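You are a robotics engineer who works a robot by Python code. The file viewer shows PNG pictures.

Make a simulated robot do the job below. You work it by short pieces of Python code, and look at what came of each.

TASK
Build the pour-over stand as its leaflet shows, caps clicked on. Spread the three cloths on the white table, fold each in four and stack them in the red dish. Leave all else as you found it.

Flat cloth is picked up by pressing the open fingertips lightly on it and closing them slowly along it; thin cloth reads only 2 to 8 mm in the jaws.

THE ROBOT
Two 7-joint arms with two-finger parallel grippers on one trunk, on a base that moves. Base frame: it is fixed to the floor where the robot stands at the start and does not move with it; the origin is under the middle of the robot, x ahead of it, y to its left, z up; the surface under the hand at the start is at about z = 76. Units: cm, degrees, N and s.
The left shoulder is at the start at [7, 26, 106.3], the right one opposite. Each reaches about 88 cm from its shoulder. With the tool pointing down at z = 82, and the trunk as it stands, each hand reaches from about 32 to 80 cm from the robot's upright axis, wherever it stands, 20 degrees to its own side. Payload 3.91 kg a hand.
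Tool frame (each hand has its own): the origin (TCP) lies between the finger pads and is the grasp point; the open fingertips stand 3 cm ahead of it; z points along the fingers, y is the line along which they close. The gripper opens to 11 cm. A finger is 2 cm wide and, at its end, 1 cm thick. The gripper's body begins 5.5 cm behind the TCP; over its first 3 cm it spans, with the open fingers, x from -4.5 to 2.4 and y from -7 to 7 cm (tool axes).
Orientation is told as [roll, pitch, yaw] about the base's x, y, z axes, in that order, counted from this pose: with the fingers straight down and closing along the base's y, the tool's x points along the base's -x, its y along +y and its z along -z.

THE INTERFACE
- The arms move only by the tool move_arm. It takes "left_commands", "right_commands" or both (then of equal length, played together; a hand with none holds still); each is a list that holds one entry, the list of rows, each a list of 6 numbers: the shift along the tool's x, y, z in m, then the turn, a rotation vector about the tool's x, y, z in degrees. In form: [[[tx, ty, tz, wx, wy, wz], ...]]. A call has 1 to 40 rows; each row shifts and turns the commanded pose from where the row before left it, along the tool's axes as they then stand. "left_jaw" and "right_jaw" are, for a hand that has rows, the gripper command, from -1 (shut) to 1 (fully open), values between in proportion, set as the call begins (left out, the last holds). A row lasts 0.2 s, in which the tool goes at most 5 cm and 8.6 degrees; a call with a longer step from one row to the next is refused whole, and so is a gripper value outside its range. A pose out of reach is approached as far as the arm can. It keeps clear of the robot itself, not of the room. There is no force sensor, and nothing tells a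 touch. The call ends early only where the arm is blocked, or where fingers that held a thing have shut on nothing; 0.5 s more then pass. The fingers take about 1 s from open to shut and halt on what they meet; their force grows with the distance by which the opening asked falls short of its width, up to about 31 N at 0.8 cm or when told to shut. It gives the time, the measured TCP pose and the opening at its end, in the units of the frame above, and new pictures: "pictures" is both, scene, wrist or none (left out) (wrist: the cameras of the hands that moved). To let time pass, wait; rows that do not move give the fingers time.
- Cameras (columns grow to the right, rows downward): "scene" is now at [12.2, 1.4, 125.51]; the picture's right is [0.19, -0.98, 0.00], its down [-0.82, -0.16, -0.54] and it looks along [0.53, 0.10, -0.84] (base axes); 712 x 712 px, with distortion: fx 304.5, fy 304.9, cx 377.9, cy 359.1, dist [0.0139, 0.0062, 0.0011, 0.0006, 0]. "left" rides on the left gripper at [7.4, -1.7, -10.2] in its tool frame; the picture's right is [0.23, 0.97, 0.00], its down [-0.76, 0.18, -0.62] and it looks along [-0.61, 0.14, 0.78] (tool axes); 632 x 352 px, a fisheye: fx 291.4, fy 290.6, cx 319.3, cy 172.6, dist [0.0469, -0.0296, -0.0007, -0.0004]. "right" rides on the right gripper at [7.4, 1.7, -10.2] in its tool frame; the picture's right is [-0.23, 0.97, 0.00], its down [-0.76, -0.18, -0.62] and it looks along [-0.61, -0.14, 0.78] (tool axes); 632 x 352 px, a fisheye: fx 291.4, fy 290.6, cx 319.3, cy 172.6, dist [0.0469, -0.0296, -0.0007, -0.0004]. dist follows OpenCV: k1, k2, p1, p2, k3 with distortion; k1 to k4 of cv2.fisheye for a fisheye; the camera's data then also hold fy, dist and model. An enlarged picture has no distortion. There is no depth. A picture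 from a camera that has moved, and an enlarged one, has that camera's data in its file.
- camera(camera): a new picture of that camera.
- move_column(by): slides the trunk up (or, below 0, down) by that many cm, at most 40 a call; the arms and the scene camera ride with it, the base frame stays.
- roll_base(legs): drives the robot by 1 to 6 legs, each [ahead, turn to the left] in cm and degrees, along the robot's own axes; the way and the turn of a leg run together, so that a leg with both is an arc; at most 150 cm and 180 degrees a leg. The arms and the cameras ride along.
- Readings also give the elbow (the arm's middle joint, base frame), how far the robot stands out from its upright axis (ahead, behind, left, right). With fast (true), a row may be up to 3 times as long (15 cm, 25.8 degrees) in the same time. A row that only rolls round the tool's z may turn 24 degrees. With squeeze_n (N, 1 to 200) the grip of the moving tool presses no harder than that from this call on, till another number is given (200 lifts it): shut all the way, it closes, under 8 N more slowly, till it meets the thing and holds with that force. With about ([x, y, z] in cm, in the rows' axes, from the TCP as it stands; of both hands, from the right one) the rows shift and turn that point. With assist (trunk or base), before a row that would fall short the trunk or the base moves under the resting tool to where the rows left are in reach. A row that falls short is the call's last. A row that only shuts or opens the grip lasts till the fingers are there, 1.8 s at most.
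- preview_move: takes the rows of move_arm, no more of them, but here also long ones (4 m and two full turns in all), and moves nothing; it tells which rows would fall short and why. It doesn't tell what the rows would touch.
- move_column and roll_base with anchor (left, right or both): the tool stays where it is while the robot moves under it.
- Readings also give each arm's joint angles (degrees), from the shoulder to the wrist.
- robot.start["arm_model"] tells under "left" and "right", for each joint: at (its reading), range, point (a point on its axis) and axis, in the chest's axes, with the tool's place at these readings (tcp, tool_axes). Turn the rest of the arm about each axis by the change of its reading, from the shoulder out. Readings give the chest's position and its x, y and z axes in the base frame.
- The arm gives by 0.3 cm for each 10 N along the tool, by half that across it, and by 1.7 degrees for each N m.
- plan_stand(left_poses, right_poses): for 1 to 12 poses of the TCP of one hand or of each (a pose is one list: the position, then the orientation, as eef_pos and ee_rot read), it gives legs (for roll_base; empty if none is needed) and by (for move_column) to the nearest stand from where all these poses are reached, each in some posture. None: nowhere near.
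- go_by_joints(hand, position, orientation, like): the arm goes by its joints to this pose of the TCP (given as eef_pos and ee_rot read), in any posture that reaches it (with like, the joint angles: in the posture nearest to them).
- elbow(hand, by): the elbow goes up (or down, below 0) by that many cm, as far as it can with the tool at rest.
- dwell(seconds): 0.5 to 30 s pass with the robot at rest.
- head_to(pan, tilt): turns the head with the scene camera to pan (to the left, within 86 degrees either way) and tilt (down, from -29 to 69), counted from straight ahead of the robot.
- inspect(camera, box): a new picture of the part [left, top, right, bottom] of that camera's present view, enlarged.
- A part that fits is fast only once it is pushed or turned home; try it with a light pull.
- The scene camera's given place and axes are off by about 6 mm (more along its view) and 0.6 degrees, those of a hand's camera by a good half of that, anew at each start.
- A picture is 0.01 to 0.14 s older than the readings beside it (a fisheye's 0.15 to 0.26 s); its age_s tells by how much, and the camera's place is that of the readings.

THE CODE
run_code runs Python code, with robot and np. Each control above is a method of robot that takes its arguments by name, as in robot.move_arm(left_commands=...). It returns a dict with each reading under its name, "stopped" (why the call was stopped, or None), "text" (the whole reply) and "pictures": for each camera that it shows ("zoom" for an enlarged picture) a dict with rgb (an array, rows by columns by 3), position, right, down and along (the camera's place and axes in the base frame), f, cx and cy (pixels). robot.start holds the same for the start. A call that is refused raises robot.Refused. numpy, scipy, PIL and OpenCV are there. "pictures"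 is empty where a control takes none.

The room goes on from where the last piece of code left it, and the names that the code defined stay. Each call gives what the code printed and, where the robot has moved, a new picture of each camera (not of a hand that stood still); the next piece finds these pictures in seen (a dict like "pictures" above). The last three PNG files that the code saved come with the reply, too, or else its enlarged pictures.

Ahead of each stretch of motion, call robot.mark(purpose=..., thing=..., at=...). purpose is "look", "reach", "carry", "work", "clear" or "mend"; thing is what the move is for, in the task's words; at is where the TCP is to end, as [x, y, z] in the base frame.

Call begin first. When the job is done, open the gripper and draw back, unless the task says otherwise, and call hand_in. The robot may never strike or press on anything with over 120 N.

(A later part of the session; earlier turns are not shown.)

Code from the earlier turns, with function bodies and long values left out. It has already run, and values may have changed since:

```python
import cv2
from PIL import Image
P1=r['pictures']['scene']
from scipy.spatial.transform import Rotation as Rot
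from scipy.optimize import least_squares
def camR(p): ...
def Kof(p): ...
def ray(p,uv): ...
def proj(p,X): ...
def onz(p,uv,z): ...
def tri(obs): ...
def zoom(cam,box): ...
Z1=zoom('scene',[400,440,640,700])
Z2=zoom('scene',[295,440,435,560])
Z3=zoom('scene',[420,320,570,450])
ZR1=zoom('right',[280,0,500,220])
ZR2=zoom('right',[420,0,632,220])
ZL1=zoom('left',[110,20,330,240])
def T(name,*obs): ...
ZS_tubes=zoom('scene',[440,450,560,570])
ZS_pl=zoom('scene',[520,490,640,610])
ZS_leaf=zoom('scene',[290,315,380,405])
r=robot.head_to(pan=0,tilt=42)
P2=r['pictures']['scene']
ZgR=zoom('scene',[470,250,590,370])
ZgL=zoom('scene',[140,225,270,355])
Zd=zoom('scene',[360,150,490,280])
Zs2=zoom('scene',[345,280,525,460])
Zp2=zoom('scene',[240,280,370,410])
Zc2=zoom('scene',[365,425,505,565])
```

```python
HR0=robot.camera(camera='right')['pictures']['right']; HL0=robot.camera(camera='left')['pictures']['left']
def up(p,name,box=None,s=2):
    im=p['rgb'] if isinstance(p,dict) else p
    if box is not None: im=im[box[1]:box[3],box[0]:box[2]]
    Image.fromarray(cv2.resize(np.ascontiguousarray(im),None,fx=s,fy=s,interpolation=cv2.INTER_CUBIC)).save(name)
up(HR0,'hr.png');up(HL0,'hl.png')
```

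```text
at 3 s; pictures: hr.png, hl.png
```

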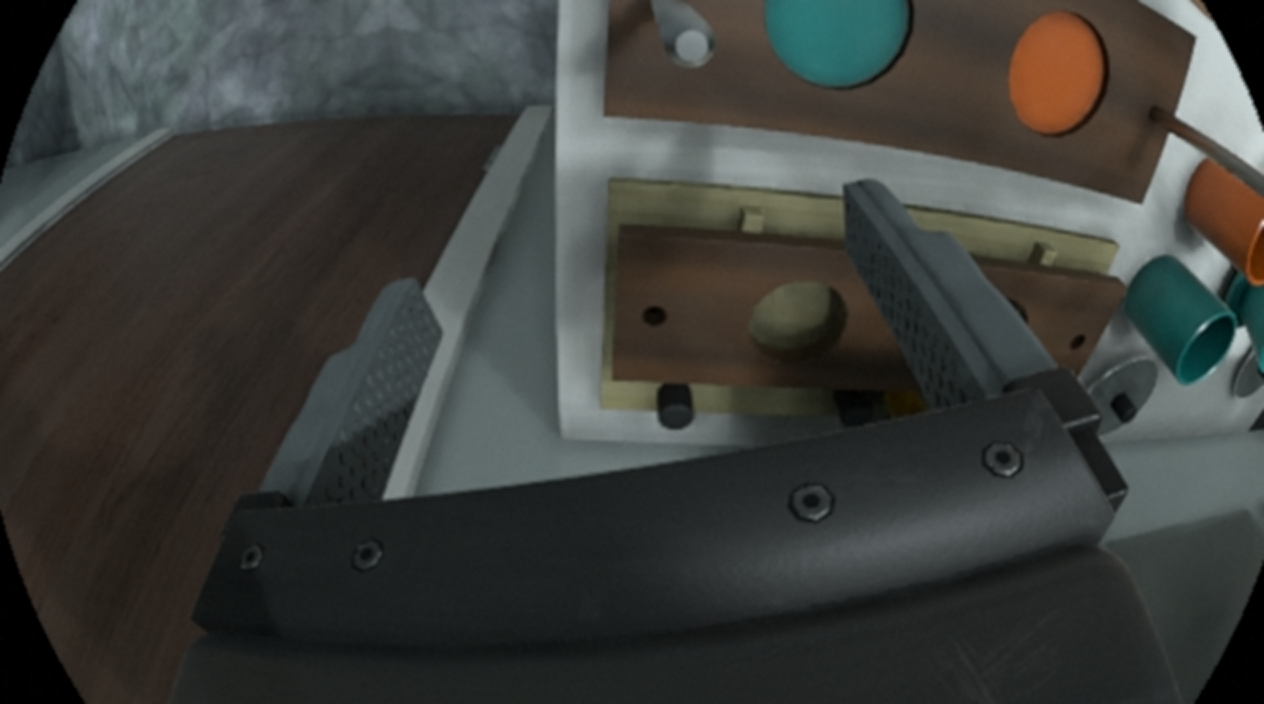

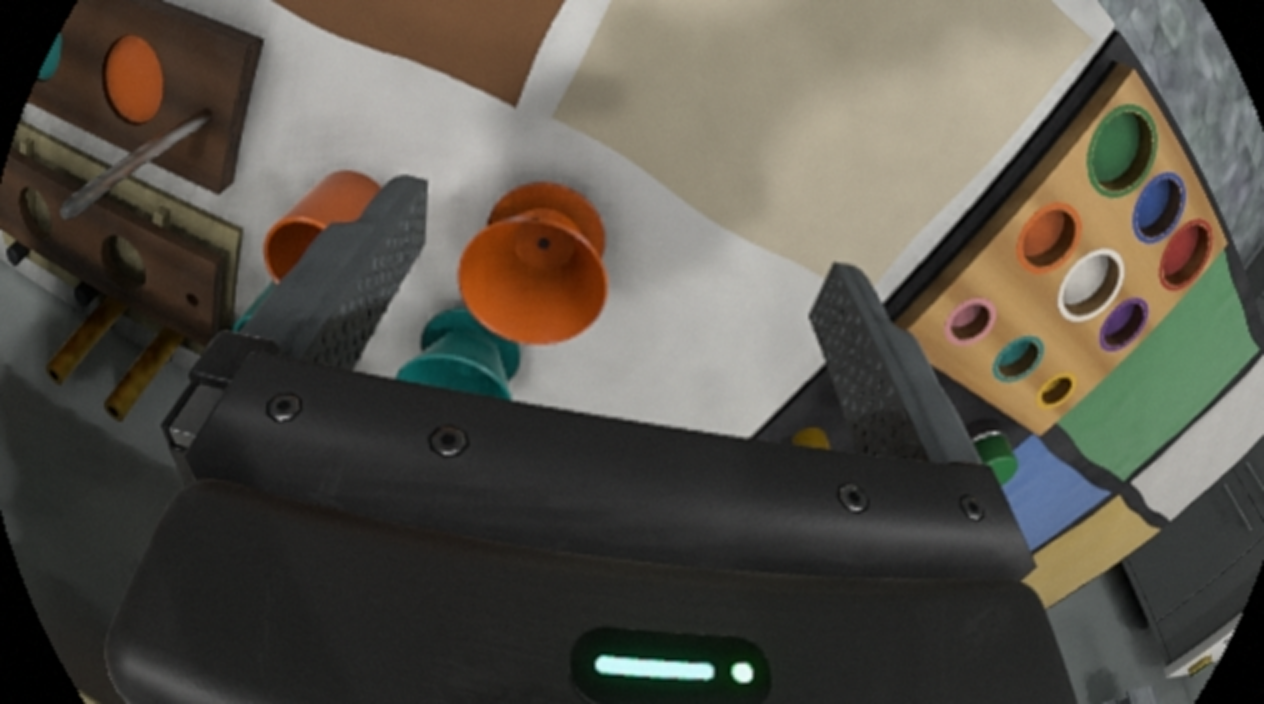

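```python
R0=np.diag([-1.,1,-1])
def Rrpy(rpy): return Rot.from_euler('xyz',rpy,degrees=True).as_matrix()@R0
def rpyR(R): return Rot.from_matrix(R@R0.T).as_euler('xyz',degrees=True)
CAL={c:np.zeros(6) for c in('scene','left','right')}
def cor(p,cam,cal=None):
    e=(cal or CAL)[cam]; R=camR(p); q=dict(p)
    q['position']=np.array(p['position'])+R.T@e[:3]
    R2=Rot.from_rotvec(np.radians(e[3:])).as_matrix()@R
    q['right'],q['down'],q['along']=R2; return q
def h(u,v,s=2,o=(0,0)): return ((u+.5)/s-.5+o[0],(v+.5)/s-.5+o[1])
TL0=(np.array([56.93,27.71,98.81]),Rrpy([0,0,0.06])); TR0=(np.array([58.79,-27.23,93.02]),Rrpy([0,0,0]))
# tool-point observations: (cam,pic,uv,toolpose,kind,sx,sy)
TO=[]
for uv,k,sy in [((252,557),'b',-1),((367,554),'a',-1),((811,502),'a',1),((1002,459),'b',1)]: TO.append(('right',HR0,h(*uv),TR0,k,1,sy))
for uv,k,sy in [((284,407),'b',-1),((448,440),'a',-1),((853,497),'a',1),((973,507),'b',1)]: TO.append(('left',HL0,h(*uv),TL0,k,1,sy))
for uv,k,sy in [((239,378),'b',1),((312,378),'a',1),((561,381),'b',-1)]: TO.append(('scene',ZgR,uv,TR0,k,1,sy))
for uv,k,sy in [((113,329),'b',1),((372,331),'a',-1),((448,331),'b',-1)]: TO.append(('scene',ZgL,uv,TL0,k,1,sy))
for uv,k,sy in [((507,156),'b',1),((605,170),'a',1)]: TO.append(('scene',ZS_pl,uv,TR0,k,1,sy))
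TO.append(('scene',Z2,(19,89),TL0,'b',1,-1))
for uv,sx,sy in [((844,186),1,1),((415,279),1,-1),((441,334),-1,-1)]: TO.append(('right',HR0,h(*uv),TR0,'t',sx,sy))
for uv,sx,sy in [((427,181),1,-1),((425,242),-1,-1),((834,264),1,1),((809,315),-1,1)]: TO.append(('left',HL0,h(*uv),TL0,'t',sx,sy))
for uv,sx,sy in [((110,599),1,1),((453,602),1,-1),((430,566),-1,-1)]: TO.append(('scene',ZgR,uv,TR0,'t',sx,sy))
for uv,sx,sy in [((243,575),1,1),((266,543),-1,1),((593,577),1,-1)]: TO.append(('scene',ZgL,uv,TL0,'t',sx,sy))
WO={
'brFL':[('scene',Z2,(163,676)),('left',ZL1,(467,175)),('scene',Zp2,(229,603))],
'beFR':[('scene',Z2,(116,664)),('left',ZL1,(509,189)),('scene',Zp2,(181,601))],
'brFR':[('scene',Z1,(156,549)),('right',ZR2,(397,256)),('scene',Zs2,(164,552))],
'rodR':[('scene',ZS_pl,(591,543)),('right',ZR1,(165,142)),('scene',ZgR,(258,653))],
'rodL':[('scene',Z2,(701,398)),('left',HL0,h(66,213)),('scene',Zs2,(100,205))],
'phR':[('scene',ZS_pl,(399,440)),('right',ZR1,(118,477)),('scene',ZgR,(137,635))],
'phL':[('scene',ZS_tubes,(48,363)),('right',ZR2,(311,558)),('left',ZL1,(15,388)),('scene',Zs2,(160,222))],
'baseNL':[('scene',Z1,(47,411)),('right',ZR2,(499,322)),('scene',Zp2,(625,624))],
'baseNR':[('right',ZR2,(62,276)),('scene',Zs2,(624,597))],
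'tabFR':[('scene',ZS_pl,(523,300)),('right',ZR1,(11,616)),('scene',ZgR,(246,534))],
'plNR':[('scene',ZS_pl,(490,584)),('right',ZR1,(78,373)),('scene',Zs2,(616,360))],
'plFR':[('scene',ZS_pl,(458,362)),('right',ZR1,(69,550)),('scene',ZgR,(189,578))],
'trayFR':[('scene',ZS_pl,(450,325)),('right',ZR1,(58,581)),('scene',ZgR,(190,560))],
'tubeL':[('scene',ZS_tubes,(186,115)),('left',HL0,h(115,413)),('scene',Zs2,(238,70))],
'tubeR':[('scene',ZS_tubes,(368,169)),('left',HL0,h(55,376)),('scene',Zs2,(346,88))],
'greyC':[('scene',Zc2,(513,232)),('right',ZR2,(187,33))],
}
SAMEZ=[('brFL','beFR','brFR'),('phR','phL','plNR','plFR'),('rodR','rodL'),('baseNL','baseNR'),('tubeL','tubeR')]
def BA(verbose=True):
    global CAL,WP,GP
    names=list(WO)
    x0=np.r_[CAL['scene'],CAL['left'],CAL['right'],[2.9,5.2,2.4,-6.3,0.9,3.0],np.concatenate([tri([(cor(p,c),uv) for c,p,uv in WO[n]])[0] for n in names])]
    def sig(c,p): # pixels for about 0.08 deg
        return max(0.6,p['f']*0.0014)
    def f(x,show=False):
        cal={'scene':x[:6],'left':x[6:12],'right':x[12:18]}; a,b,xs,zs,wx,zt=x[18:24]; W=dict(zip(names,x[24:].reshape(-1,3)))
        r=[x[:3]/[.4,.4,.7],x[3:6]/.45,x[6:9]/.25,x[9:12]/.25,x[12:15]/.25,x[15:18]/.25,[(zt-3)/.1,(wx-.9)/.2]]
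        for c,p,uv,(t,R),k,sx,sy in TO:
            q={'a':[xs,sy*a,zs],'b':[xs,sy*b,zs],'t':[sx*wx,sy*5.5,zt]}[k]
            e=(proj(cor(p,c,cal),t+R@np.array(q))-uv)/sig(c,p)/(2.5 if k=='t' else 1); r.append(e)
            if show and np.abs(e).max()>2: print(c,k,sx,sy,e)
        for n in names:
            for c,p,uv in WO[n]:
                e=(proj(cor(p,c,cal),W[n])-uv)/sig(c,p); r.append(e)
                if show and np.abs(e).max()>2: print(n,c,e)
        for g in SAMEZ:
            z=np.array([W[n][2] for n in g]); r.append((z-z.mean())/.06)
        return np.concatenate(r)
    s=least_squares(f,x0,loss='soft_l1',f_scale=2); x=s.x
    cov=np.linalg.inv(s.jac.T@s.jac); sd=np.sqrt(np.diag(cov))
    CAL={'scene':x[:6],'left':x[6:12],'right':x[12:18]}; GP=x[18:24]; WP=dict(zip(names,x[24:].reshape(-1,3)))
    if verbose:
        f(x,True); print('rms',np.sqrt(np.mean(s.fun**2)))
        for i,c in enumerate(CAL): print(c,CAL[c],sd[6*i:6*i+6])
        print(GP)
        for i,n in enumerate(names): print(n,WP[n],sd[24+3*i:27+3*i])
BA()
```

```text
plNR scene [0.13 4.14]
plNR scene [0.27 2.37]
rms 0.6070115633893093
scene [ 0.21  0.28 -0.8   0.1  -0.22  0.46] [0.1  0.09 0.06 0.1  0.09 0.03]
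left [ 0.24  0.39 -0.38  0.01  0.2  -0.2 ] [0.03 0.06 0.08 0.13 0.12 0.09]
right [ 0.21 -0.14  0.59  0.07 -0.24 -0.5 ] [0.02 0.06 0.08 0.13 0.12 0.07]
[ 2.5   4.56  2.25 -6.33  0.91  2.95]
brFL [59.9  21.33 75.94] [0.09 0.05 0.14]
beFR [60.1  23.46 75.9 ] [0.09 0.06 0.14]
brFR [51.97 -2.37 75.92] [0.08 0.05 0.13]
rodR [ 53.77 -24.7   91.28] [0.05 0.02 0.11]
rodL [61.89  1.11 91.28] [0.1  0.06 0.12]
phR [ 68.41 -28.31  79.06] [0.13 0.07 0.17]
phL [76.41 -2.5  79.02] [0.13 0.06 0.15]
baseNL [57.19  4.58 77.95] [0.09 0.06 0.14]
baseNR [ 47.9  -24.88  77.97] [0.06 0.05 0.14]
tabFR [ 78.97 -37.07  76.04] [0.58 0.3  0.54]
plNR [ 63.18 -28.73  79.12] [0.11 0.07 0.17]
plFR [ 72.09 -31.54  79.07] [0.15 0.09 0.17]
trayFR [ 75.98 -33.28  76.98] [0.38 0.18 0.38]
tubeL [82.38 -7.52 86.99] [0.23 0.09 0.18]
tubeR [ 80.31 -14.26  86.99] [0.22 0.1  0.18]
greyC [ 40.93 -16.6   75.88] [0.07 0.05 0.14]
at 3 s; pictures: none, as the robot has not moved
```

```python
TH=-17.3; ZT=75.9
RT=Rot.from_euler('z',TH,degrees=True).as_matrix()
def W(u,v,z): return RT@np.array([u,v,z],float)
def U(X): return np.array(X)@RT
def S(p): return cor(p,'scene')
def Lc(p): return cor(p,'left')
def Rc(p): return cor(p,'right')
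def TT(name,*obs):
    X,e=tri(obs); print(name,U(X),e); return X
TT('shelf front top',(S(Zd),(630,457)),(S(Z3),(607,521)))
TT('shelf front bot',(S(Zd),(617,511)),(S(Z3),(601,562)))
TT('shelf far top',(S(Zd),(671,274)),(S(Z3),(618,345)))
TT('bracket',(S(Zd),(574,565)),(S(Z3),(548,570)))
TT('dish hl L',(S(Zd),(212,224)),(S(Z3),(217,281)))
TT('dish hl R',(S(Zd),(628,261)),(S(Z3),(580,334)))
def onu(p,uv,u):
    d=U(ray(p,uv)); o=U(p['position']); return o+d*(u-o[0])/d[0]
for u in (86.5,88,90): print(u,onu(S(Zd),(671,274),u),onu(S(Zd),(574,565),u))
for n,p,uv in [('tNL',P2,(61,463)),('tNR',P2,(516,640)),('tFR',ZgR,(246,534)),('tFL',Zp2,(127,79)),('beNL',P2,(79,453)),('beNR',P2,(188,493)),('beFL',P2,(184,366)),('brNL',P2,(201,496)),('brNR',P2,(335,548))]:
    print(n,U(onz(S(p),uv,ZT)))
for n in WP: print(n,U(WP[n]))
```

```text
shelf front top [ 66.14   3.59 109.76] [0.03 0.03]
shelf front bot [ 66.73   3.58 107.93] [0.02 0.02]
shelf far top [ 88.01   3.49 109.44] [0.01 0.01]
bracket [87.04  4.89 97.85] [0.01 0.01]
dish hl L [ 86.3   21.78 110.16] [0.02 0.02]
dish hl R [ 86.29   5.15 110.2 ] [0.02 0.02]
86.5 [ 86.5    3.48 109.82] [86.5   4.87 98.08]
88 [ 88.     3.48 109.45] [88.    4.9  97.47]
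90 [ 90.     3.47 108.96] [90.    4.93 96.66]
tNL [23.49 66.71 75.9 ]
tNR [ 23.05 -11.62  75.9 ]
tFR [ 86.55 -11.95  75.9 ]
tFL [86.63 66.26 75.9 ]
beNL [25.86 65.71 75.9 ]
beNR [25.53 41.09 75.9 ]
beFL [50.71 65.17 75.9 ]
brNL [25.75 38.65 75.9 ]
brNR [25.33 14.   75.9 ]
brFL [50.84 38.18 75.94]
beFR [50.4  40.27 75.9 ]
brFR [50.32 13.19 75.92]
rodR [58.68 -7.59 91.28]
rodL [58.76 19.46 91.28]
phR [73.74 -6.69 79.06]
phL [73.69 20.33 79.02]
baseNL [53.24 21.38 77.95]
baseNR [53.13 -9.51 77.97]
tabFR [ 86.42 -11.91  76.04]
plNR [68.87 -8.65 79.12]
plFR [78.21 -8.68 79.07]
trayFR [82.44 -9.18 76.98]
tubeL [80.89 17.32 86.99]
tubeR [80.91 10.26 86.99]
greyC [44.01 -3.68 75.88]
at 3 s; pictures: none, as the robot has not moved
```

```python
import time
from scipy.ndimage import map_coordinates, gaussian_filter
def circ(c,r,n=72,a=None):
    a=np.linspace(0,2*np.pi,n,endpoint=False) if a is None else np.array(a)
    return np.array(c)+r*np.c_[np.cos(a),np.sin(a),0*a]
def fitc(name,obs,z=None,r=None,z0=80,quiet=False):
    # obs: (corrected pic, list of px on the rim)
    P=np.vstack([np.atleast_2d(onz(p,uv,z0 if z is None else z)) for p,uv in obs]); c=P.mean(0)
    def f(x):
        zz=x[2] if z is None else z; rr=x[3] if r is None else r
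        return np.concatenate([np.linalg.norm(np.atleast_2d(onz(p,uv,zz))[:,:2]-x[:2],axis=1)-rr for p,uv in obs]+[[(x[2]-zz)*1.0,(x[3]-rr)*1.0]])
    s=least_squares(f,[c[0],c[1],c[2],np.linalg.norm(P-c,axis=1).mean()]); x=s.x
    if not quiet: print(name,'xyz',x[:3],'uv',U(x[:3])[:2],'dia %.2f'%(2*x[3]),'rms %.3f'%np.sqrt(np.mean(s.fun**2)))
    return x
def overlay(p,name,curves=(),pts=(),s=1,box=None):
    im=np.ascontiguousarray(p['rgb']).copy(); o=np.zeros(2)
    if box is not None: im=np.ascontiguousarray(im[box[1]:box[3],box[0]:box[2]]); o=np.array(box[:2])
    if s!=1: im=cv2.resize(im,None,fx=s,fy=s,interpolation=cv2.INTER_CUBIC)
    for C in curves:
        uv=(np.atleast_2d(proj(p,C))-o+.5)*s-.5
        if np.abs(uv).max()<1e4: cv2.polylines(im,[np.round(uv*16).astype(np.int32)],True,(255,0,255),1,cv2.LINE_AA,4)
    for X in pts:
        uv=(proj(p,X)-o+.5)*s-.5
        if np.abs(uv).max()<1e4: cv2.drawMarker(im,tuple(int(round(t)) for t in uv),(255,255,0),cv2.MARKER_CROSS,11,1)
    Image.fromarray(im).save(name)
ocup=fitc('orange cup',[(S(Zp2),[(415,347),(561,345),(490,302),(488,392)]),(S(Z2),[(389,418),(534,420),(462,365),(461,473)]),(Lc(ZL1),[(139,325),(160,297),(190,291),(149,357)]),(Rc(ZR2),[(510,506),(540,514),(577,452)])])
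tcup=fitc('teal cup',[(S(Zp2),[(526,244),(661,243),(594,205),(594,283)]),(S(Z2),[(508,312),(641,314),(574,269),(574,358)]),(Rc(ZR2),[(405,576),(425,585),(487,545),(466,537)])])
odr=fitc('orange dripper',[(S(Zp2),[(65,380),(270,346),(190,302),(140,426)]),(S(Z2),[(58,402),(253,378),(168,324),(140,461)]),(Lc(ZL1),[(406,372),(573,388),(495,307),(495,448)])])
tdr=fitc('teal dripper',[(S(Zp2),[(226,235),(408,215),(332,174),(300,277)]),(S(Z2),[(230,260),(399,254),(318,203),(312,312)]),(Lc(ZL1),[(332,486),(380,460),(430,470),(466,507)])])
lidL=fitc('lid L',[(S(Zp2),[(110,203),(205,148),(170,237),(220,231),(268,166)]),(S(Z2),[(132,208),(280,196),(210,154),(195,243)])],z=76.9)
lidR=fitc('lid R',[(S(Zp2),[(545,212),(615,176),(705,222),(680,256)]),(S(Z2),[(521,272),(595,232),(683,287),(660,327)]),(Rc(ZR2),[(383,575),(360,565),(325,578),(365,598)])],z0=77)
orec=fitc('orange recess',[(S(Zs2),[(172,425),(287,420),(233,379),(228,464)]),(Rc(ZR2),[(276,425),(293,443),(369,369),(349,349)])],z=77.95)
trec=fitc('teal recess',[(S(Zs2),[(384,466),(507,478),(438,426),(452,519)]),(Rc(ZR1),[(259,95),(335,193),(476,40),(420,155)])],z=77.95)
phl=fitc('plate big L',[(S(ZS_tubes),[(171,420),(320,455),(222,382),(268,492)])],z=79.05)
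phr=fitc('plate big R',[(S(ZS_pl),[(54,318),(227,372),(100,280),(182,411)]),(Rc(ZR1),[(225,488),(345,473),(295,435),(272,529)])])
tbL=fitc('tube L',[(S(ZS_tubes),[(158,113),(214,120),(184,100),(188,134)])],z=87)
tbR=fitc('tube R',[(S(ZS_tubes),[(338,166),(398,174),(365,152),(371,187)])],z=87)
fitc('tube bore',[(S(ZS_tubes),[(353,167),(383,171),(367,160),(369,178)])],z=87)
fitc('plate hole',[(S(ZS_pl),[(376,434),(423,447),(390,423),(409,457)]),(Rc(ZR1),[(104,477),(132,477),(118,466),(118,488)])],z=79.05)
fitc('rod flat',[(Rc(ZR1),[(145,141),(185,142),(166,120),(165,164)])],z=91.28)
fitc('rod',[(Rc(ZR1),[(132,138),(195,135),(163,172),(185,162),(140,161)])],z=91.0)
capM=fitc('cap mid',[(S(ZS_tubes),[(414,380),(473,388),(441,364),(446,402)]),(Rc(ZR1),[(336,590),(378,592),(357,606)])],z0=79.4)
capR=fitc('cap R',[(S(ZS_pl),[(281,252),(298,239),(297,274)]),(Rc(ZR1),[(122,592),(163,591),(142,606),(143,577)])],z0=79.4)
overlay(S(Zp2),'o1.png',[circ(x[:3],x[3]) for x in (ocup,tcup,odr,tdr,lidL,lidR)]+[circ([*x[:2],ZT],x[3]) for x in (ocup,tcup)])
overlay(S(Zs2),'o2.png',[circ(x[:3],x[3]) for x in (orec,trec,phl,phr,tbL,tbR,capM,capR)])
```

```text
orange cup xyz [68.61 10.97 82.87] uv [62.24 30.88] dia 6.15 rms 0.075
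teal cup xyz [76.29  6.98 82.78] uv [70.76 29.35] dia 6.20 rms 0.036
orange dripper xyz [67.48 24.31 82.73] uv [57.2  43.28] dia 8.31 rms 0.039
teal dripper xyz [78.05 20.09 82.5 ] uv [68.54 42.39] dia 8.36 rms 0.044
lid L xyz [88.99 29.86 76.9 ] uv [76.08 54.97] dia 8.62 rms 0.044
lid R xyz [86.99  6.61 76.28] uv [81.09 32.18] dia 9.09 rms 0.176
orange recess xyz [59.59 -6.11 77.95] uv [58.71 11.89] dia 6.56 rms 0.033
teal recess xyz [ 55.97 -17.57  77.95] uv [58.66 -0.13] dia 6.58 rms 0.042
plate big L xyz [74.17 -9.71 79.05] uv [73.7  12.79] dia 5.33 rms 0.002
plate big R xyz [ 70.57 -21.18  79.08] uv [73.68  0.76] dia 5.25 rms 0.021
tube L xyz [82.21 -7.54 87.  ] uv [80.74 17.25] dia 2.28 rms 0.029
tube R xyz [ 80.24 -14.24  87.  ] uv [80.85 10.27] dia 2.24 rms 0.006
tube bore xyz [ 80.26 -14.25  87.  ] uv [80.87 10.26] dia 1.14 rms 0.012
plate hole xyz [ 68.41 -28.33  79.05] uv [73.74 -6.7 ] dia 1.25 rms 0.035
rod flat xyz [ 53.77 -24.7   91.28] uv [58.68 -7.59] dia 0.60 rms 0.004
rod xyz [ 53.75 -24.69  91.  ] uv [58.66 -7.59] dia 0.98 rms 0.004
cap mid xyz [ 79.21 -17.83  78.5 ] uv [80.93  6.53] dia 2.17 rms 0.058
cap R xyz [ 76.35 -28.73  78.49] uv [81.44 -4.73] dia 2.14 rms 0.023
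at 3 s; pictures: o1.png, o2.png
```

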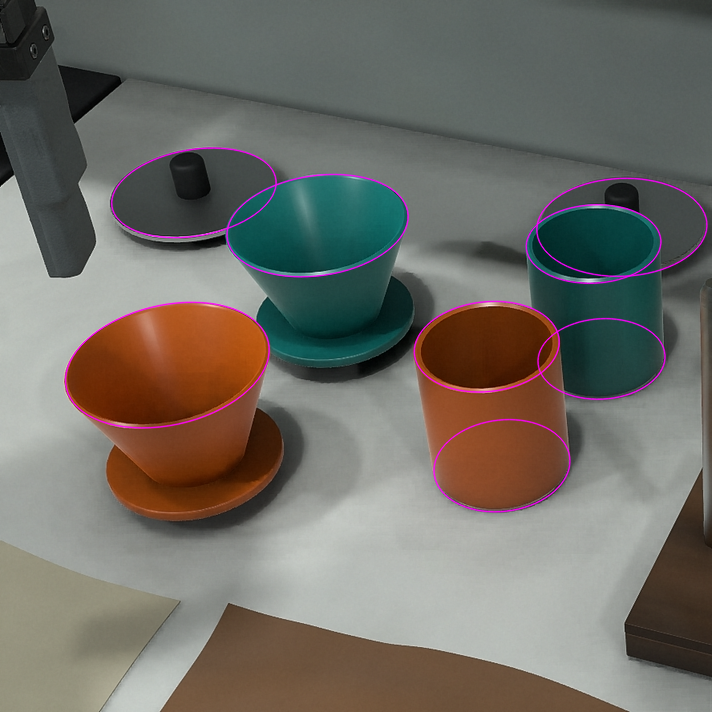

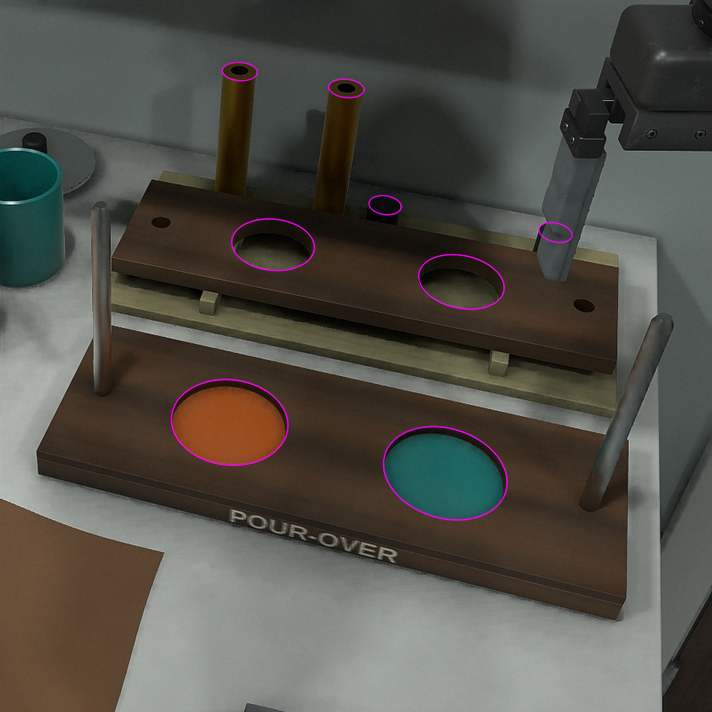

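```python
from scipy.spatial.transform import Slerp
AM=robot.start['arm_model']
ST=dict(r)  # latest readings
def chest(st=None):
    st=st or ST; return np.array(st['chest position']),np.array(st['chest axes']).T
def fk(hand,q,ch=None):
    m=AM[hand]; R=np.eye(3); t=np.zeros(3); pts=[]
    for i in range(7):
        p=np.array(m['point'][i]); a=np.array(m['axis'][i]); a=a/np.linalg.norm(a)
        pts.append(R@p+t)
        Ri=Rot.from_rotvec(a*np.radians(q[i]-m['at'][i])).as_matrix()
        t=t+R@(p-Ri@p); R=R@Ri
    c,Rc_=ch or chest()
    return c+Rc_@(R@np.array(m['tcp'])+t), Rc_@R@np.array(m['tool_axes']).T, c+np.array(pts)@Rc_.T
def ik(hand,p,R,q0,ch=None,w=0.01):
    rg=np.array(AM[hand]['range']); q0=np.clip(q0,rg[:,0]+1.01,rg[:,1]-1.01)
    def f(q):
        a,B,_=fk(hand,q,ch); return np.r_[a-p,Rot.from_matrix(B@R.T).as_rotvec()*30,(q-q0)*w]
    s=least_squares(f,q0,bounds=(rg[:,0]+1,rg[:,1]-1),xtol=1e-4,ftol=1e-5); return s.x,np.linalg.norm(s.fun[:6])
def RA(az,tilt,roll=0):
    # az: azimuth in the table frame, tilt from straight down toward az, roll about the fingers
    return Rrpy([0,-tilt,az+TH])@Rot.from_euler('z',roll,degrees=True).as_matrix()
def meas(hand,st=None):
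    st=st or ST; return np.array(st[hand+'_eef_pos'],float),Rrpy(st[hand+'_ee_rot'])
CMD={hd:meas(hd) for hd in('left','right')}
def ang(A,B): return np.degrees(Rot.from_matrix(A.T@B).magnitude())
def dense(start,wps):
    # wps: (pos,R,blend,speed cm/row). returns dense poses with speed limits
    P=[start[0]]+[np.array(w[0],float) for w in wps]; Rs=[start[1]]
    for w in wps: Rs.append(Rs[-1] if w[1] is None else w[1])
    def dist(i):
        rv=np.degrees(Rot.from_matrix(Rs[i].T@Rs[i+1]).as_rotvec())
        return max(np.linalg.norm(P[i+1]-P[i]),np.linalg.norm(rv)*0.55,1e-6)
    Ls=[dist(i) for i in range(len(wps))]
    def lerp(a,b,s): return (a[0]+(b[0]-a[0])*s, a[1]@Rot.from_rotvec(Rot.from_matrix(a[1].T@b[1]).as_rotvec()*s).as_matrix())
    K=list(zip(P,Rs)); out=[(*K[0],wps[0][3])]; s0=0
    for i,w in enumerate(wps):
        last=i==len(wps)-1
        b=0 if last else min(w[2],Ls[i]*(1-s0),Ls[i+1]*0.5 if i+1<len(wps)-1 else Ls[i+1]*0.9)
        s1=1-b/Ls[i]
        for s in np.linspace(s0,s1,max(2,int((s1-s0)*Ls[i]/0.25)+2))[1:]: out.append((*lerp(K[i],K[i+1],s),w[3]))
        if b>0:
            A=lerp(K[i],K[i+1],s1); s0=b/Ls[i+1]; B=lerp(K[i+1],K[i+2],s0)
            for s in np.linspace(0,1,int(2*b/0.25)+3)[1:]: out.append((*lerp(lerp(A,K[i+1],s),lerp(K[i+1],B,s),s),w[3]*(1-s)+wps[i+1][3]*s))
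        else: s0=0
    return out
def timed(D,acc=1.3):
    ds=np.array([max(np.linalg.norm(b[0]-a[0]),ang(a[1],b[1])*0.55,1e-7) for a,b in zip(D[:-1],D[1:])])
    v=np.array([d[2] for d in D],float); v[0]=min(v[0],.5); v[-1]=min(v[-1],.3)
    for i in range(len(ds)): v[i+1]=min(v[i+1],np.sqrt(v[i]**2+2*acc*ds[i]))
    for i in range(len(ds)-1,-1,-1): v[i]=min(v[i],np.sqrt(v[i+1]**2+2*acc*ds[i]))
    return np.r_[0,np.cumsum(ds/((v[1:]+v[:-1])/2))]+np.arange(len(D))*1e-9
def sample(D,t,n):
    ts=np.linspace(0,t[-1],n+1)[1:]; Pp=np.array([d[0] for d in D]); sl=Slerp(t,Rot.from_matrix([d[1] for d in D]))
    return [(np.array([np.interp(x,t,Pp[:,k]) for k in range(3)]),sl(min(x,t[-1])).as_matrix()) for x in ts]
def wp(p,R=None,b=4,v=4): return (np.array(p,float),R,b,v)
def plan(left=None,right=None,sync=False,start=None):
    out={};DT={}
    for hd,w in(('left',left),('right',right)):
        if w: D=dense((start or CMD)[hd],w); DT[hd]=(D,timed(D))
    N={hd:max(1,int(np.ceil(t[-1]))) for hd,(D,t) in DT.items()}; n=max(N.values())
    for hd,(D,t) in DT.items():
        s=sample(D,t,n if sync else N[hd]); out[hd]=s+[s[-1]]*(n-len(s))
    return out
def rows(start,poses):
    p,R=start; o=[]
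    for q,B in poses:
        o.append([float(x) for x in np.r_[R.T@(q-p)/100,np.degrees(Rot.from_matrix(R.T@B).as_rotvec())]]); p,R=q,B
    return o
def jaw(gap): return float(np.clip(gap/11*2-1,-1,1))
def show(r,hands=('left','right')):
    print('t',r['time'],'stopped:',r['stopped'])
    for hd in hands:
        p,R=meas(hd,r); print(hd,'uvz',U(p),'err',U(p-CMD[hd][0]),'%.1fdeg'%ang(R,CMD[hd][1]),'gap',r[hd+'_finger_gap'],'q',r[hd+'_joint angles'],'elb',U(r[hd+'_elbow']))
def run(pl,lg=None,rg=None,pics=None,quiet=False,**kw):
    global ST
    n=len(next(iter(pl.values())))
    for i in range(0,n,40):
        a=dict(kw)
        for hd,g in(('left',lg),('right',rg)):
            if hd in pl:
                a[hd+'_commands']=[rows(CMD[hd],pl[hd][i:i+40])]
                if g is not None and i==0: a[hd+'_jaw']=jaw(g)
        if pics and i+40>=n: a['pictures']=pics
        r=robot.move_arm(**a); ST=r
        for hd in pl: CMD[hd]=pl[hd][i:i+40][-1]
        if r['stopped']:
            print(r['text']); show(r,list(pl))
            for hd in pl: CMD[hd]=meas(hd)
            raise RuntimeError('stopped')
    if not quiet: show(r,list(pl))
    return r
def grip(hand,gap,n=1,**kw):
    return run({hand:[CMD[hand]]*n},**{hand[0]+'g':gap},**kw)
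def prev(pl):
    n=len(next(iter(pl.values()))); k=int(np.ceil(n/40))
    idx=list(range(n-1,-1,-k))[::-1]
    return robot.preview_move(**{hd+'_commands':[rows(CMD[hd],[pl[hd][i] for i in idx])] for hd in pl})['text']
for hd,name,u,v,z,az,t in [('left','ocup',62.2,30.9,80.5,3,40),('left','tcup',70.75,29.4,80.5,3,40),('left','orec',58.7,11.9,82,8,40),('left','trec',58.7,0,82,-20,40),('right','tubeR',80.9,10.3,85,20,40),('right','tubeL',80.9,17.3,85,25,40),('right','rodL',58.7,19.5,100,35,40),('right','rodR',58.7,-7.6,100,20,40),('right','capM',80.9,6.5,80,20,40),('right','capR',80.9,-4.7,80,17,40)]:
    q,e=ik(hd,W(u,v,z),RA(az,t),np.array(ST[hd+'_joint angles'])); pts=fk(hd,q)[2]
    print(name,np.round(q),'%.2f'%e,'elb',U(pts[3]),'j5',U(pts[4]),'j6',U(pts[5]))
    print('   ',prev(plan(**{hd:[wp(W(u,v,z),RA(az,t))]})))
```

```text
ocup [ 104.   15. -126.   90.  -38.  -21.  149.] 0.02 elb [ 31.58  44.96 113.41] j5 [ 47.17  31.59 102.16] j6 [50.02 30.26 95.07]
    every row is in reach
tcup [ 100.    4. -128.   64.  -35.   -7.  143.] 0.02 elb [ 34.86  38.32 110.95] j5 [ 54.2   29.13 101.48] j6 [58.55 28.76 95.07]
    every row is in reach
orec [  94.   -5. -101.   87.  -73.  -35.  171.] 0.08 elb [ 36.53  31.91 108.33] j5 [ 45.87  10.82 104.26] j6 [46.67 10.23 96.57]
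    every row is in reach
trec [ 105.  -15. -118.   84.  -41.  -19.  153.] 0.02 elb [ 36.06  25.28 114.13] j5 [ 44.78   6.25 103.63] j6 [47.23  4.18 96.57]
    every row is in reach
tubeR [ 102.    6. -128.   55.  -41.   -2.  146.] 0.01 elb [ 50.52 -12.79 112.5 ] j5 [ 64.95   4.33 105.65] j6 [69.42  6.11 99.56]
    every row is in reach
tubeL [  99.   -6. -132.   38.  -38.    9.  143.] 0.04 elb [ 48.23  -5.85 109.8 ] j5 [ 64.37  10.36 104.82] j6 [69.8  12.1  99.56]
    every row is in reach
rodL [ 124.    4. -111.   94.  -58.   -6.  165.] 0.02 elb [ 45.04 -12.93 126.45] j5 [ 45.3    9.84 121.01] j6 [ 48.71  12.49 114.57]
    every row is in reach
rodR [119.  42. -94. 127. -83. -13. 171.] 0.89 elb [ 46.59 -37.07 120.48] j5 [ 44.87 -13.76 121.67] j6 [ 48.   -12.23 114.74]
    right hand would fall short: row 9 (row 9: joint 5, 7 at its end (1 is at the shoulder); short by 0.4 cm and 2.0 degrees; the last pose is in reach with the trunk moved by -5.0 cm; with assist the robot looks for a place from which the rows are in reach)
capM [  99.   11. -129.   61.  -36.   -7.  145.] 0.01 elb [ 51.62 -16.2  110.03] j5 [ 65.55   0.3  100.98] j6 [69.43  2.31 94.57]
    every row is in reach
capR [ 102.   26. -129.   74.  -34.  -13.  142.] 0.02 elb [ 51.88 -26.17 111.41] j5 [ 65.87 -10.4  101.23] j6 [69.23 -8.27 94.57]
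    every row is in reach
at 3 s; pictures: scene
```

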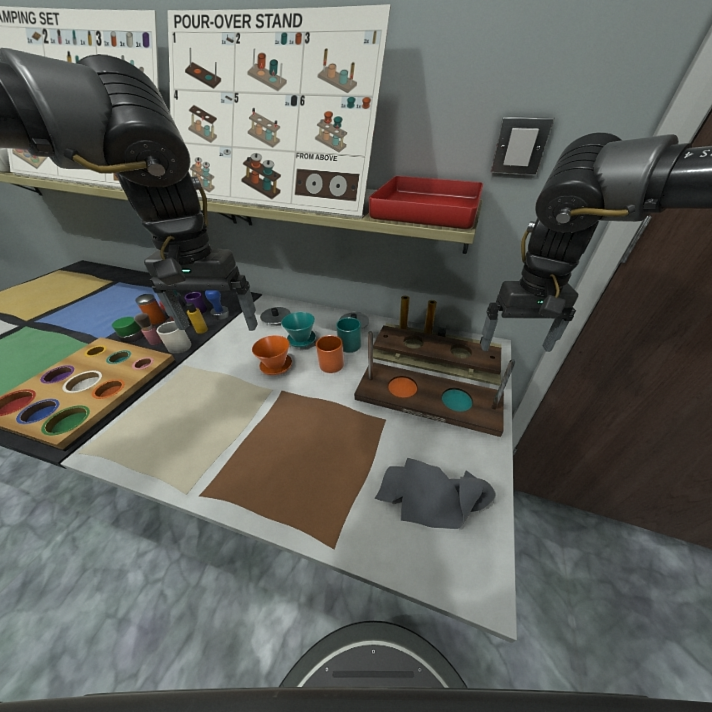

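```python
def boxe(lo,hi):
    (a,b,c),(d,e,f)=lo,hi
    return [np.array(x,float) for x in ([[a,b,c],[d,b,c],[d,e,c],[a,e,c]],[[a,b,f],[d,b,f],[d,e,f],[a,e,f]],[[a,b,c],[a,b,f]],[[d,b,c],[d,b,f]],[[d,e,c],[d,e,f]],[[a,e,c],[a,e,f]])]
def gcur(T,hand):
    sy=1 if hand=='right' else -1
    L=boxe((-2.25,-5.4,-7.4),(2.25,5.4,-5.5))+boxe((-2.8,-6.2,-11),(2.8,6.2,-7.4))+[circ([0,0,-14],4)]+boxe((6.8,sy*2-1.5,-13.4),(10,sy*2+1.5,-9.8))
    return [T[0]+c@T[1].T for c in L]
def sph(p,c,r):
    d=c-p['position']; d/=np.linalg.norm(d); a=np.cross(d,[0,0,1]); a/=np.linalg.norm(a); b=np.cross(d,a); t=np.linspace(0,6.283,40)
    return c+r*(np.outer(np.cos(t),a)+np.outer(np.sin(t),b))
cv=[]
for hd,T_ in(('left',TL0),('right',TR0)):
    pts=fk(hd,ST[hd+'_joint angles'])[2]
    cv+=[sph(S(P1),pts[i],5) for i in(3,4,5)]+[pts[3:6]]
overlay(S(P1),'o1.png',cv,box=[0,230,712,600],s=2)
overlay(S(ZgR),'o2.png',gcur(TR0,'right')); overlay(S(ZgL),'o3.png',gcur(TL0,'left'))
```

```text
at 3 s; pictures: o1.png, o2.png, o3.png
```

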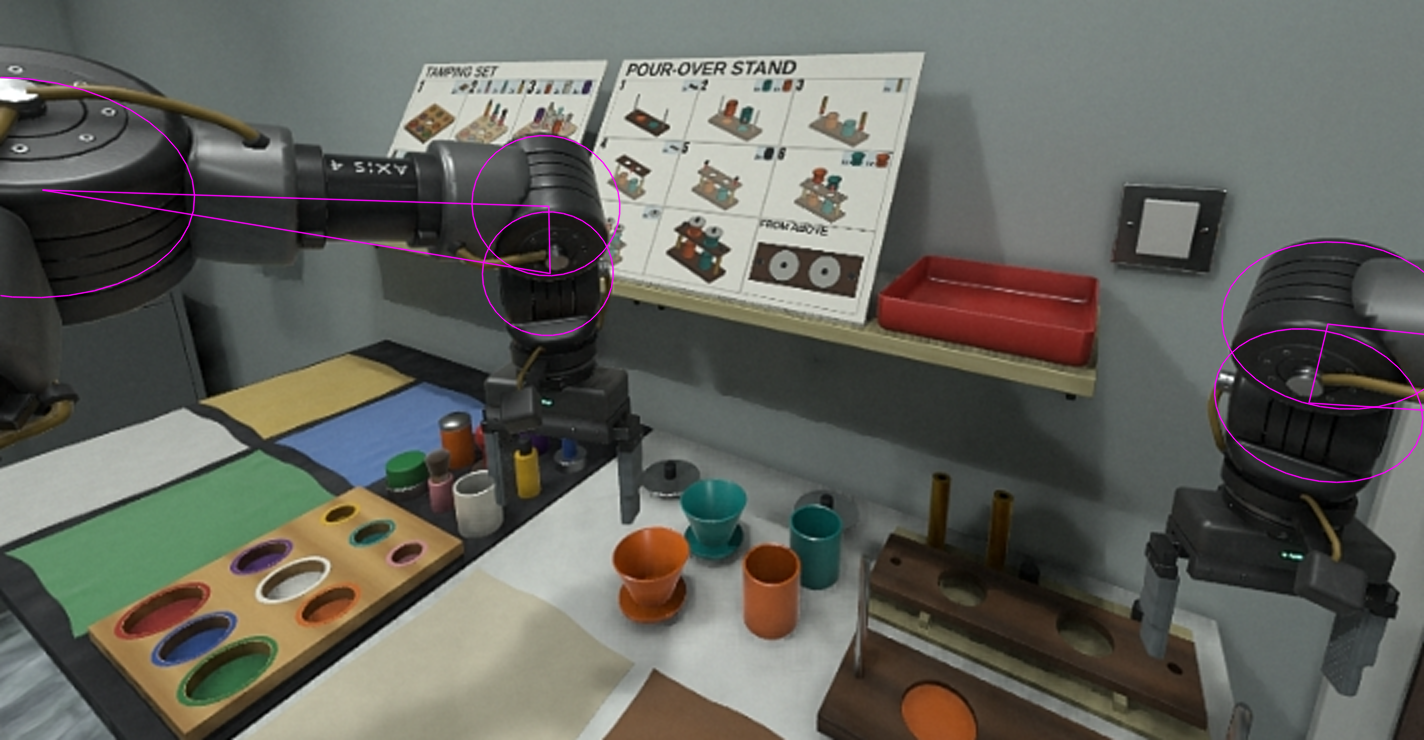

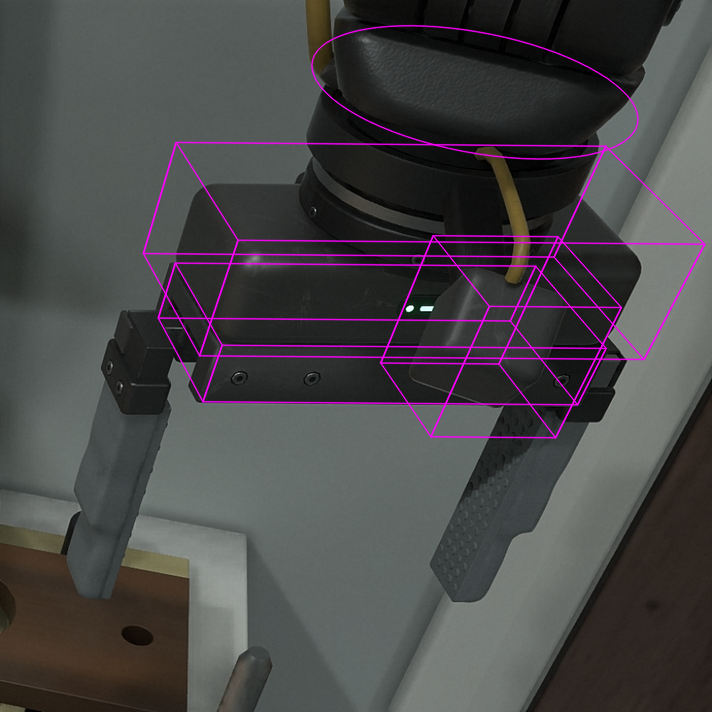

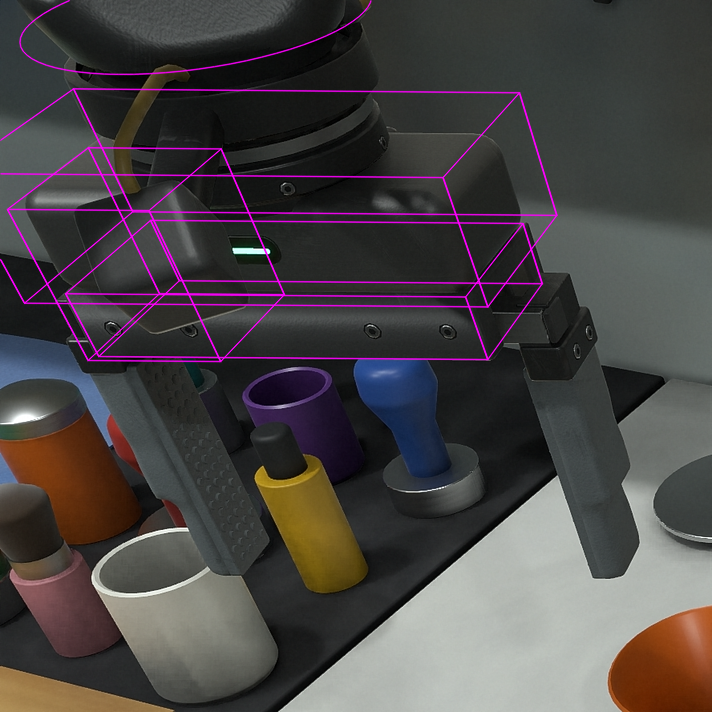

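```python
OB={ # table frame
'table':('box',(23.2,-11.9,70),(86.6,140,ZT)),'wall':('box',(87,-100,0),(120,200,250)),
'shelf':('box',(66,3.3,107.7),(88,140,109.8)),'bracket':('box',(76,4.2,100),(88,5.6,108)),'dish':('box',(66.8,3.8,109.8),(87.5,23.5,114.5)),'leaflet':('box',(67,24,109.8),(88,140,150)),
'base':('box',(53.1,-9.6,ZT),(64.3,21.4,77.95)),'rodL':('cyl',(58.72,19.45),.5,77.9,91.3),'rodR':('cyl',(58.68,-7.59),.5,77.9,91.3),
'tray':('box',(66.6,-9.2,ZT),(82.5,22.9,76.9)),'plate':('box',(68.9,-8.7,76.9),(78.3,22.3,79.05)),
'tubeL':('cyl',(80.9,17.3),1.12,76.9,87),'tubeR':('cyl',(80.9,10.27),1.12,76.9,87),'capM':('cyl',(80.9,6.5),1.1,76.9,79),'capR':('cyl',(81,-4.7),1.1,76.9,79),
'ocup':('cyl',(62.24,30.88),3.1,ZT,82.9),'tcup':('cyl',(70.76,29.35),3.1,ZT,82.9),'odr':('cyl',(57.2,43.3),4.2,ZT,82.7),'tdr':('cyl',(68.4,42.3),4.2,ZT,82.7),
'lidL':('cyl',(76.1,55),4.3,ZT,79),'lidR':('cyl',(80.5,32.1),4.3,ZT,79),'grey':('box',(35,-10,ZT),(45,12,81)),'other':('box',(23,68,ZT),(86,100,88))}
def sdf(o,X):
    if o[0]=='box':
        lo,hi=np.array(o[1]),np.array(o[2]); d=np.abs(X-(lo+hi)/2)-(hi-lo)/2
    else:
        d=np.c_[np.linalg.norm(X[:,:2]-o[1],axis=1)-o[2],np.abs(X[:,2]-(o[3]+o[4])/2)-(o[4]-o[3])/2]
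    return np.linalg.norm(np.maximum(d,0),axis=1)+np.minimum(d.max(1),0)
def gsph(hand,gap):
    sy=1 if hand=='right' else -1; L=[];N=[]
    def add(n,*a): L.append(a);N.append(n)
    for s in(-1,1):
        for x in(-.5,.5):
            for z in np.arange(2.5,-.1,-.6): add('finger',x,s*(gap/2+.5),z,.5)
        for x in(-.35,.35):
            for z in np.arange(-.6,-7,-.9): add('finger',x,s*(gap/2+.75),z,.78)
    for x in(-1.3,0,1.3):
        for y in np.linspace(-4.6,4.6,9):
            for z in(-6.5,-8,-9.5): add('body',x,y,z,1.05)
    for y in(-4.5,-3,-1.5,0,1.5,3,4.5):
        for z in(-6.5,-8): add('back',-3.5,y,z,1.0)
    add('flange',0,0,-13,4.3);add('wrist',0,0,-16,4.6);add('wrist',0,0,-19,5);add('cam',8.3,sy*1.9,-11.4,2.2);add('cam',5.5,sy*1.2,-12.2,1.5)
    return np.array(L),N
def rsph(hand,p,R,gap,q=None,ch=None,held=None):
    G,N=gsph(hand,gap)
    if held is not None: G=np.vstack([G,held]); N=N+['held']*len(held)
    X=p+G[:,:3]@R.T; r=G[:,3]
    if q is not None:
        pts=fk(hand,q,ch)[2]; E=[(pts[4],5.3,'j5'),((pts[4]+pts[5])/2,5,'j5'),(pts[3],7,'elbow')]+[(pts[3]+(pts[4]-pts[3])*s,4,'forearm') for s in np.linspace(.2,.85,6)]+[(pts[2]+(pts[3]-pts[2])*s,6,'upper') for s in np.linspace(0,.8,5)]
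        X=np.vstack([X,[e[0] for e in E]]); r=np.r_[r,[e[1] for e in E]]; N=N+[e[2] for e in E]
    return X,r,N
def check(pl,gap=8,skip=(),held=None,thr=2.5,q0=None,ch=None,other=True):
    res={};Q={};SP={}
    for hd,poses in pl.items():
        q=np.array(ST[hd+'_joint angles'] if q0 is None else q0,float); emax=0; SP[hd]=[]
        g=gap[hd] if isinstance(gap,dict) else gap; hl=held.get(hd) if isinstance(held,dict) else held
        for i,(p,R) in enumerate(poses):
            q,e=ik(hd,p,R,q,ch); emax=max(emax,e); X,r,N=rsph(hd,p,R,g,q,ch,hl); SP[hd].append((X,r,N)); Xu=U(X)
            for n,o in OB.items():
                if n in skip: continue
                d=sdf(o,Xu)-r
                for k in set(np.array(N)[d<thr]):
                    m=d[np.array(N)==k].min()
                    if m<res.get((hd,n,k),(99,))[0]: res[(hd,n,k)]=(m,i)
        pts=fk(hd,q,ch)[2]; Q[hd]=q
        print(hd,len(poses),'rows; q end',np.round(q),'ikerr %.2f'%emax,'elb',U(pts[3]),'j5',U(pts[4]))
    if other:
        n=len(next(iter(SP.values())))
        for hd in('left','right'):
            if hd not in SP: SP[hd]=[rsph(hd,*CMD[hd],ST[hd+'_finger_gap'],np.array(ST[hd+'_joint angles']))]*n
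        best=(99,)
        for i,(a,b) in enumerate(zip(SP['left'],SP['right'])):
            d=np.linalg.norm(a[0][:,None]-b[0][None],axis=2)-a[1][:,None]-b[1][None]; j,k=np.unravel_index(d.argmin(),d.shape)
            if d.min()<best[0]: best=(round(float(d.min()),1),i,a[2][j],b[2][k])
        print('  arms apart',best)
    print('  close:',', '.join('%s %s-%s %.1f@%d'%(k[0][0],k[2],k[1],*v) for k,v in sorted(res.items(),key=lambda t:t[1][0])))
    return Q
def back(p,R,d): return np.array(p)-R[:,2]*d
fitc('orange disc',[(S(Zs2),[(231,386),(200,392),(265,396)])],z=77.45,r=3.28)
print([ (z,proj(S(Zs2),W(58.7+3.28*np.cos(.2),11.9+3.28*np.sin(.2),z))) for z in(77.95,77.55,77.45,77.35)])
Rg=RA(3,40); g=W(62.24,30.88,80.5)
pl=plan(left=[wp(back(g,Rg,14),Rg,5),wp(back(g,Rg,9),Rg)])
check(pl,8.5); print(prev(pl))
check(plan(left=[wp(back(g,Rg,14),Rg,5),wp(g,Rg)]),8.5)
```

```text
orange disc xyz [59.5  -6.29 77.45] uv [58.68 11.69] dia 6.56 rms 0.016
[(77.95, array([231.24, 379.5 ])), (77.55, array([230.8 , 384.32])), (77.45, array([230.69, 385.51])), (77.35, array([230.58, 386.71]))]
left 10 rows; q end [ 113.   21. -121.  106.  -48.  -23.  158.] ikerr 0.00 elb [ 28.27  47.53 118.77] j5 [ 41.8   30.97 109.23]
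  arms apart (27.6, 8, 'finger', 'finger')
  close: 
every row is in reach
left 12 rows; q end [ 103.   16. -124.   90.  -39.  -22.  148.] ikerr 0.01 elb [ 31.51  45.29 112.87] j5 [ 47.23  31.65 102.14]
  arms apart (27.3, 9, 'back', 'finger')
  close: l finger-ocup 1.1@11, l body-ocup 1.7@11, l finger-table 1.9@11
at 3 s; pictures: scene
```

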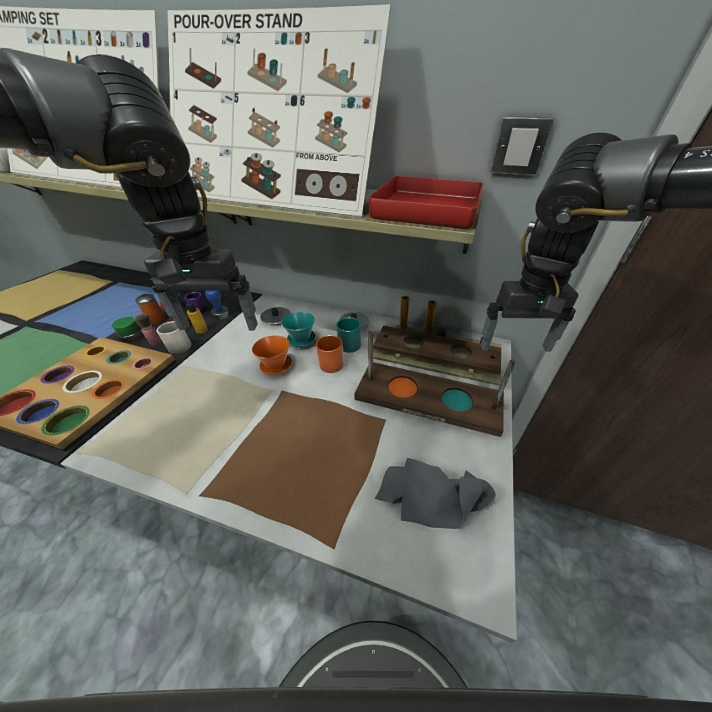

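```python
robot.mark(purpose='reach',thing='orange cup',at=list(g))
r=run(pl,lg=8.6,pics='wrist')
A1=r['pictures']['left']; TA1=meas('left')
ZA1=zoom('left',[170,0,470,260])
overlay(Lc(ZA1),'o1.png',[circ(x[:3],x[3]) for x in (ocup,tcup,odr,tdr,lidL,lidR)]+[circ([*x[:2],ZT],x[3]) for x in (ocup,tcup)])
overlay(Lc(A1),'o2.png',[circ(x[:3],x[3]) for x in (ocup,tcup,odr,tdr,lidL,lidR,orec,trec,phl,phr,tbL,tbR,capM,capR)],[WP['rodL'],WP['rodR'],WP['phL'],WP['baseNL']],s=2)
```

```text
t 5.5 stopped: None
left uvz [56.43 30.54 87.36] err [-0.03 -0.03 -0.03] 0.1deg gap 8.61 q [111.3, 21.4, -118.8, 106.3, -50.0, -23.7, 157.1] elb [ 28.34  47.89 118.1 ]
at 5 s; pictures: scene, left, o1.png, o2.png
```

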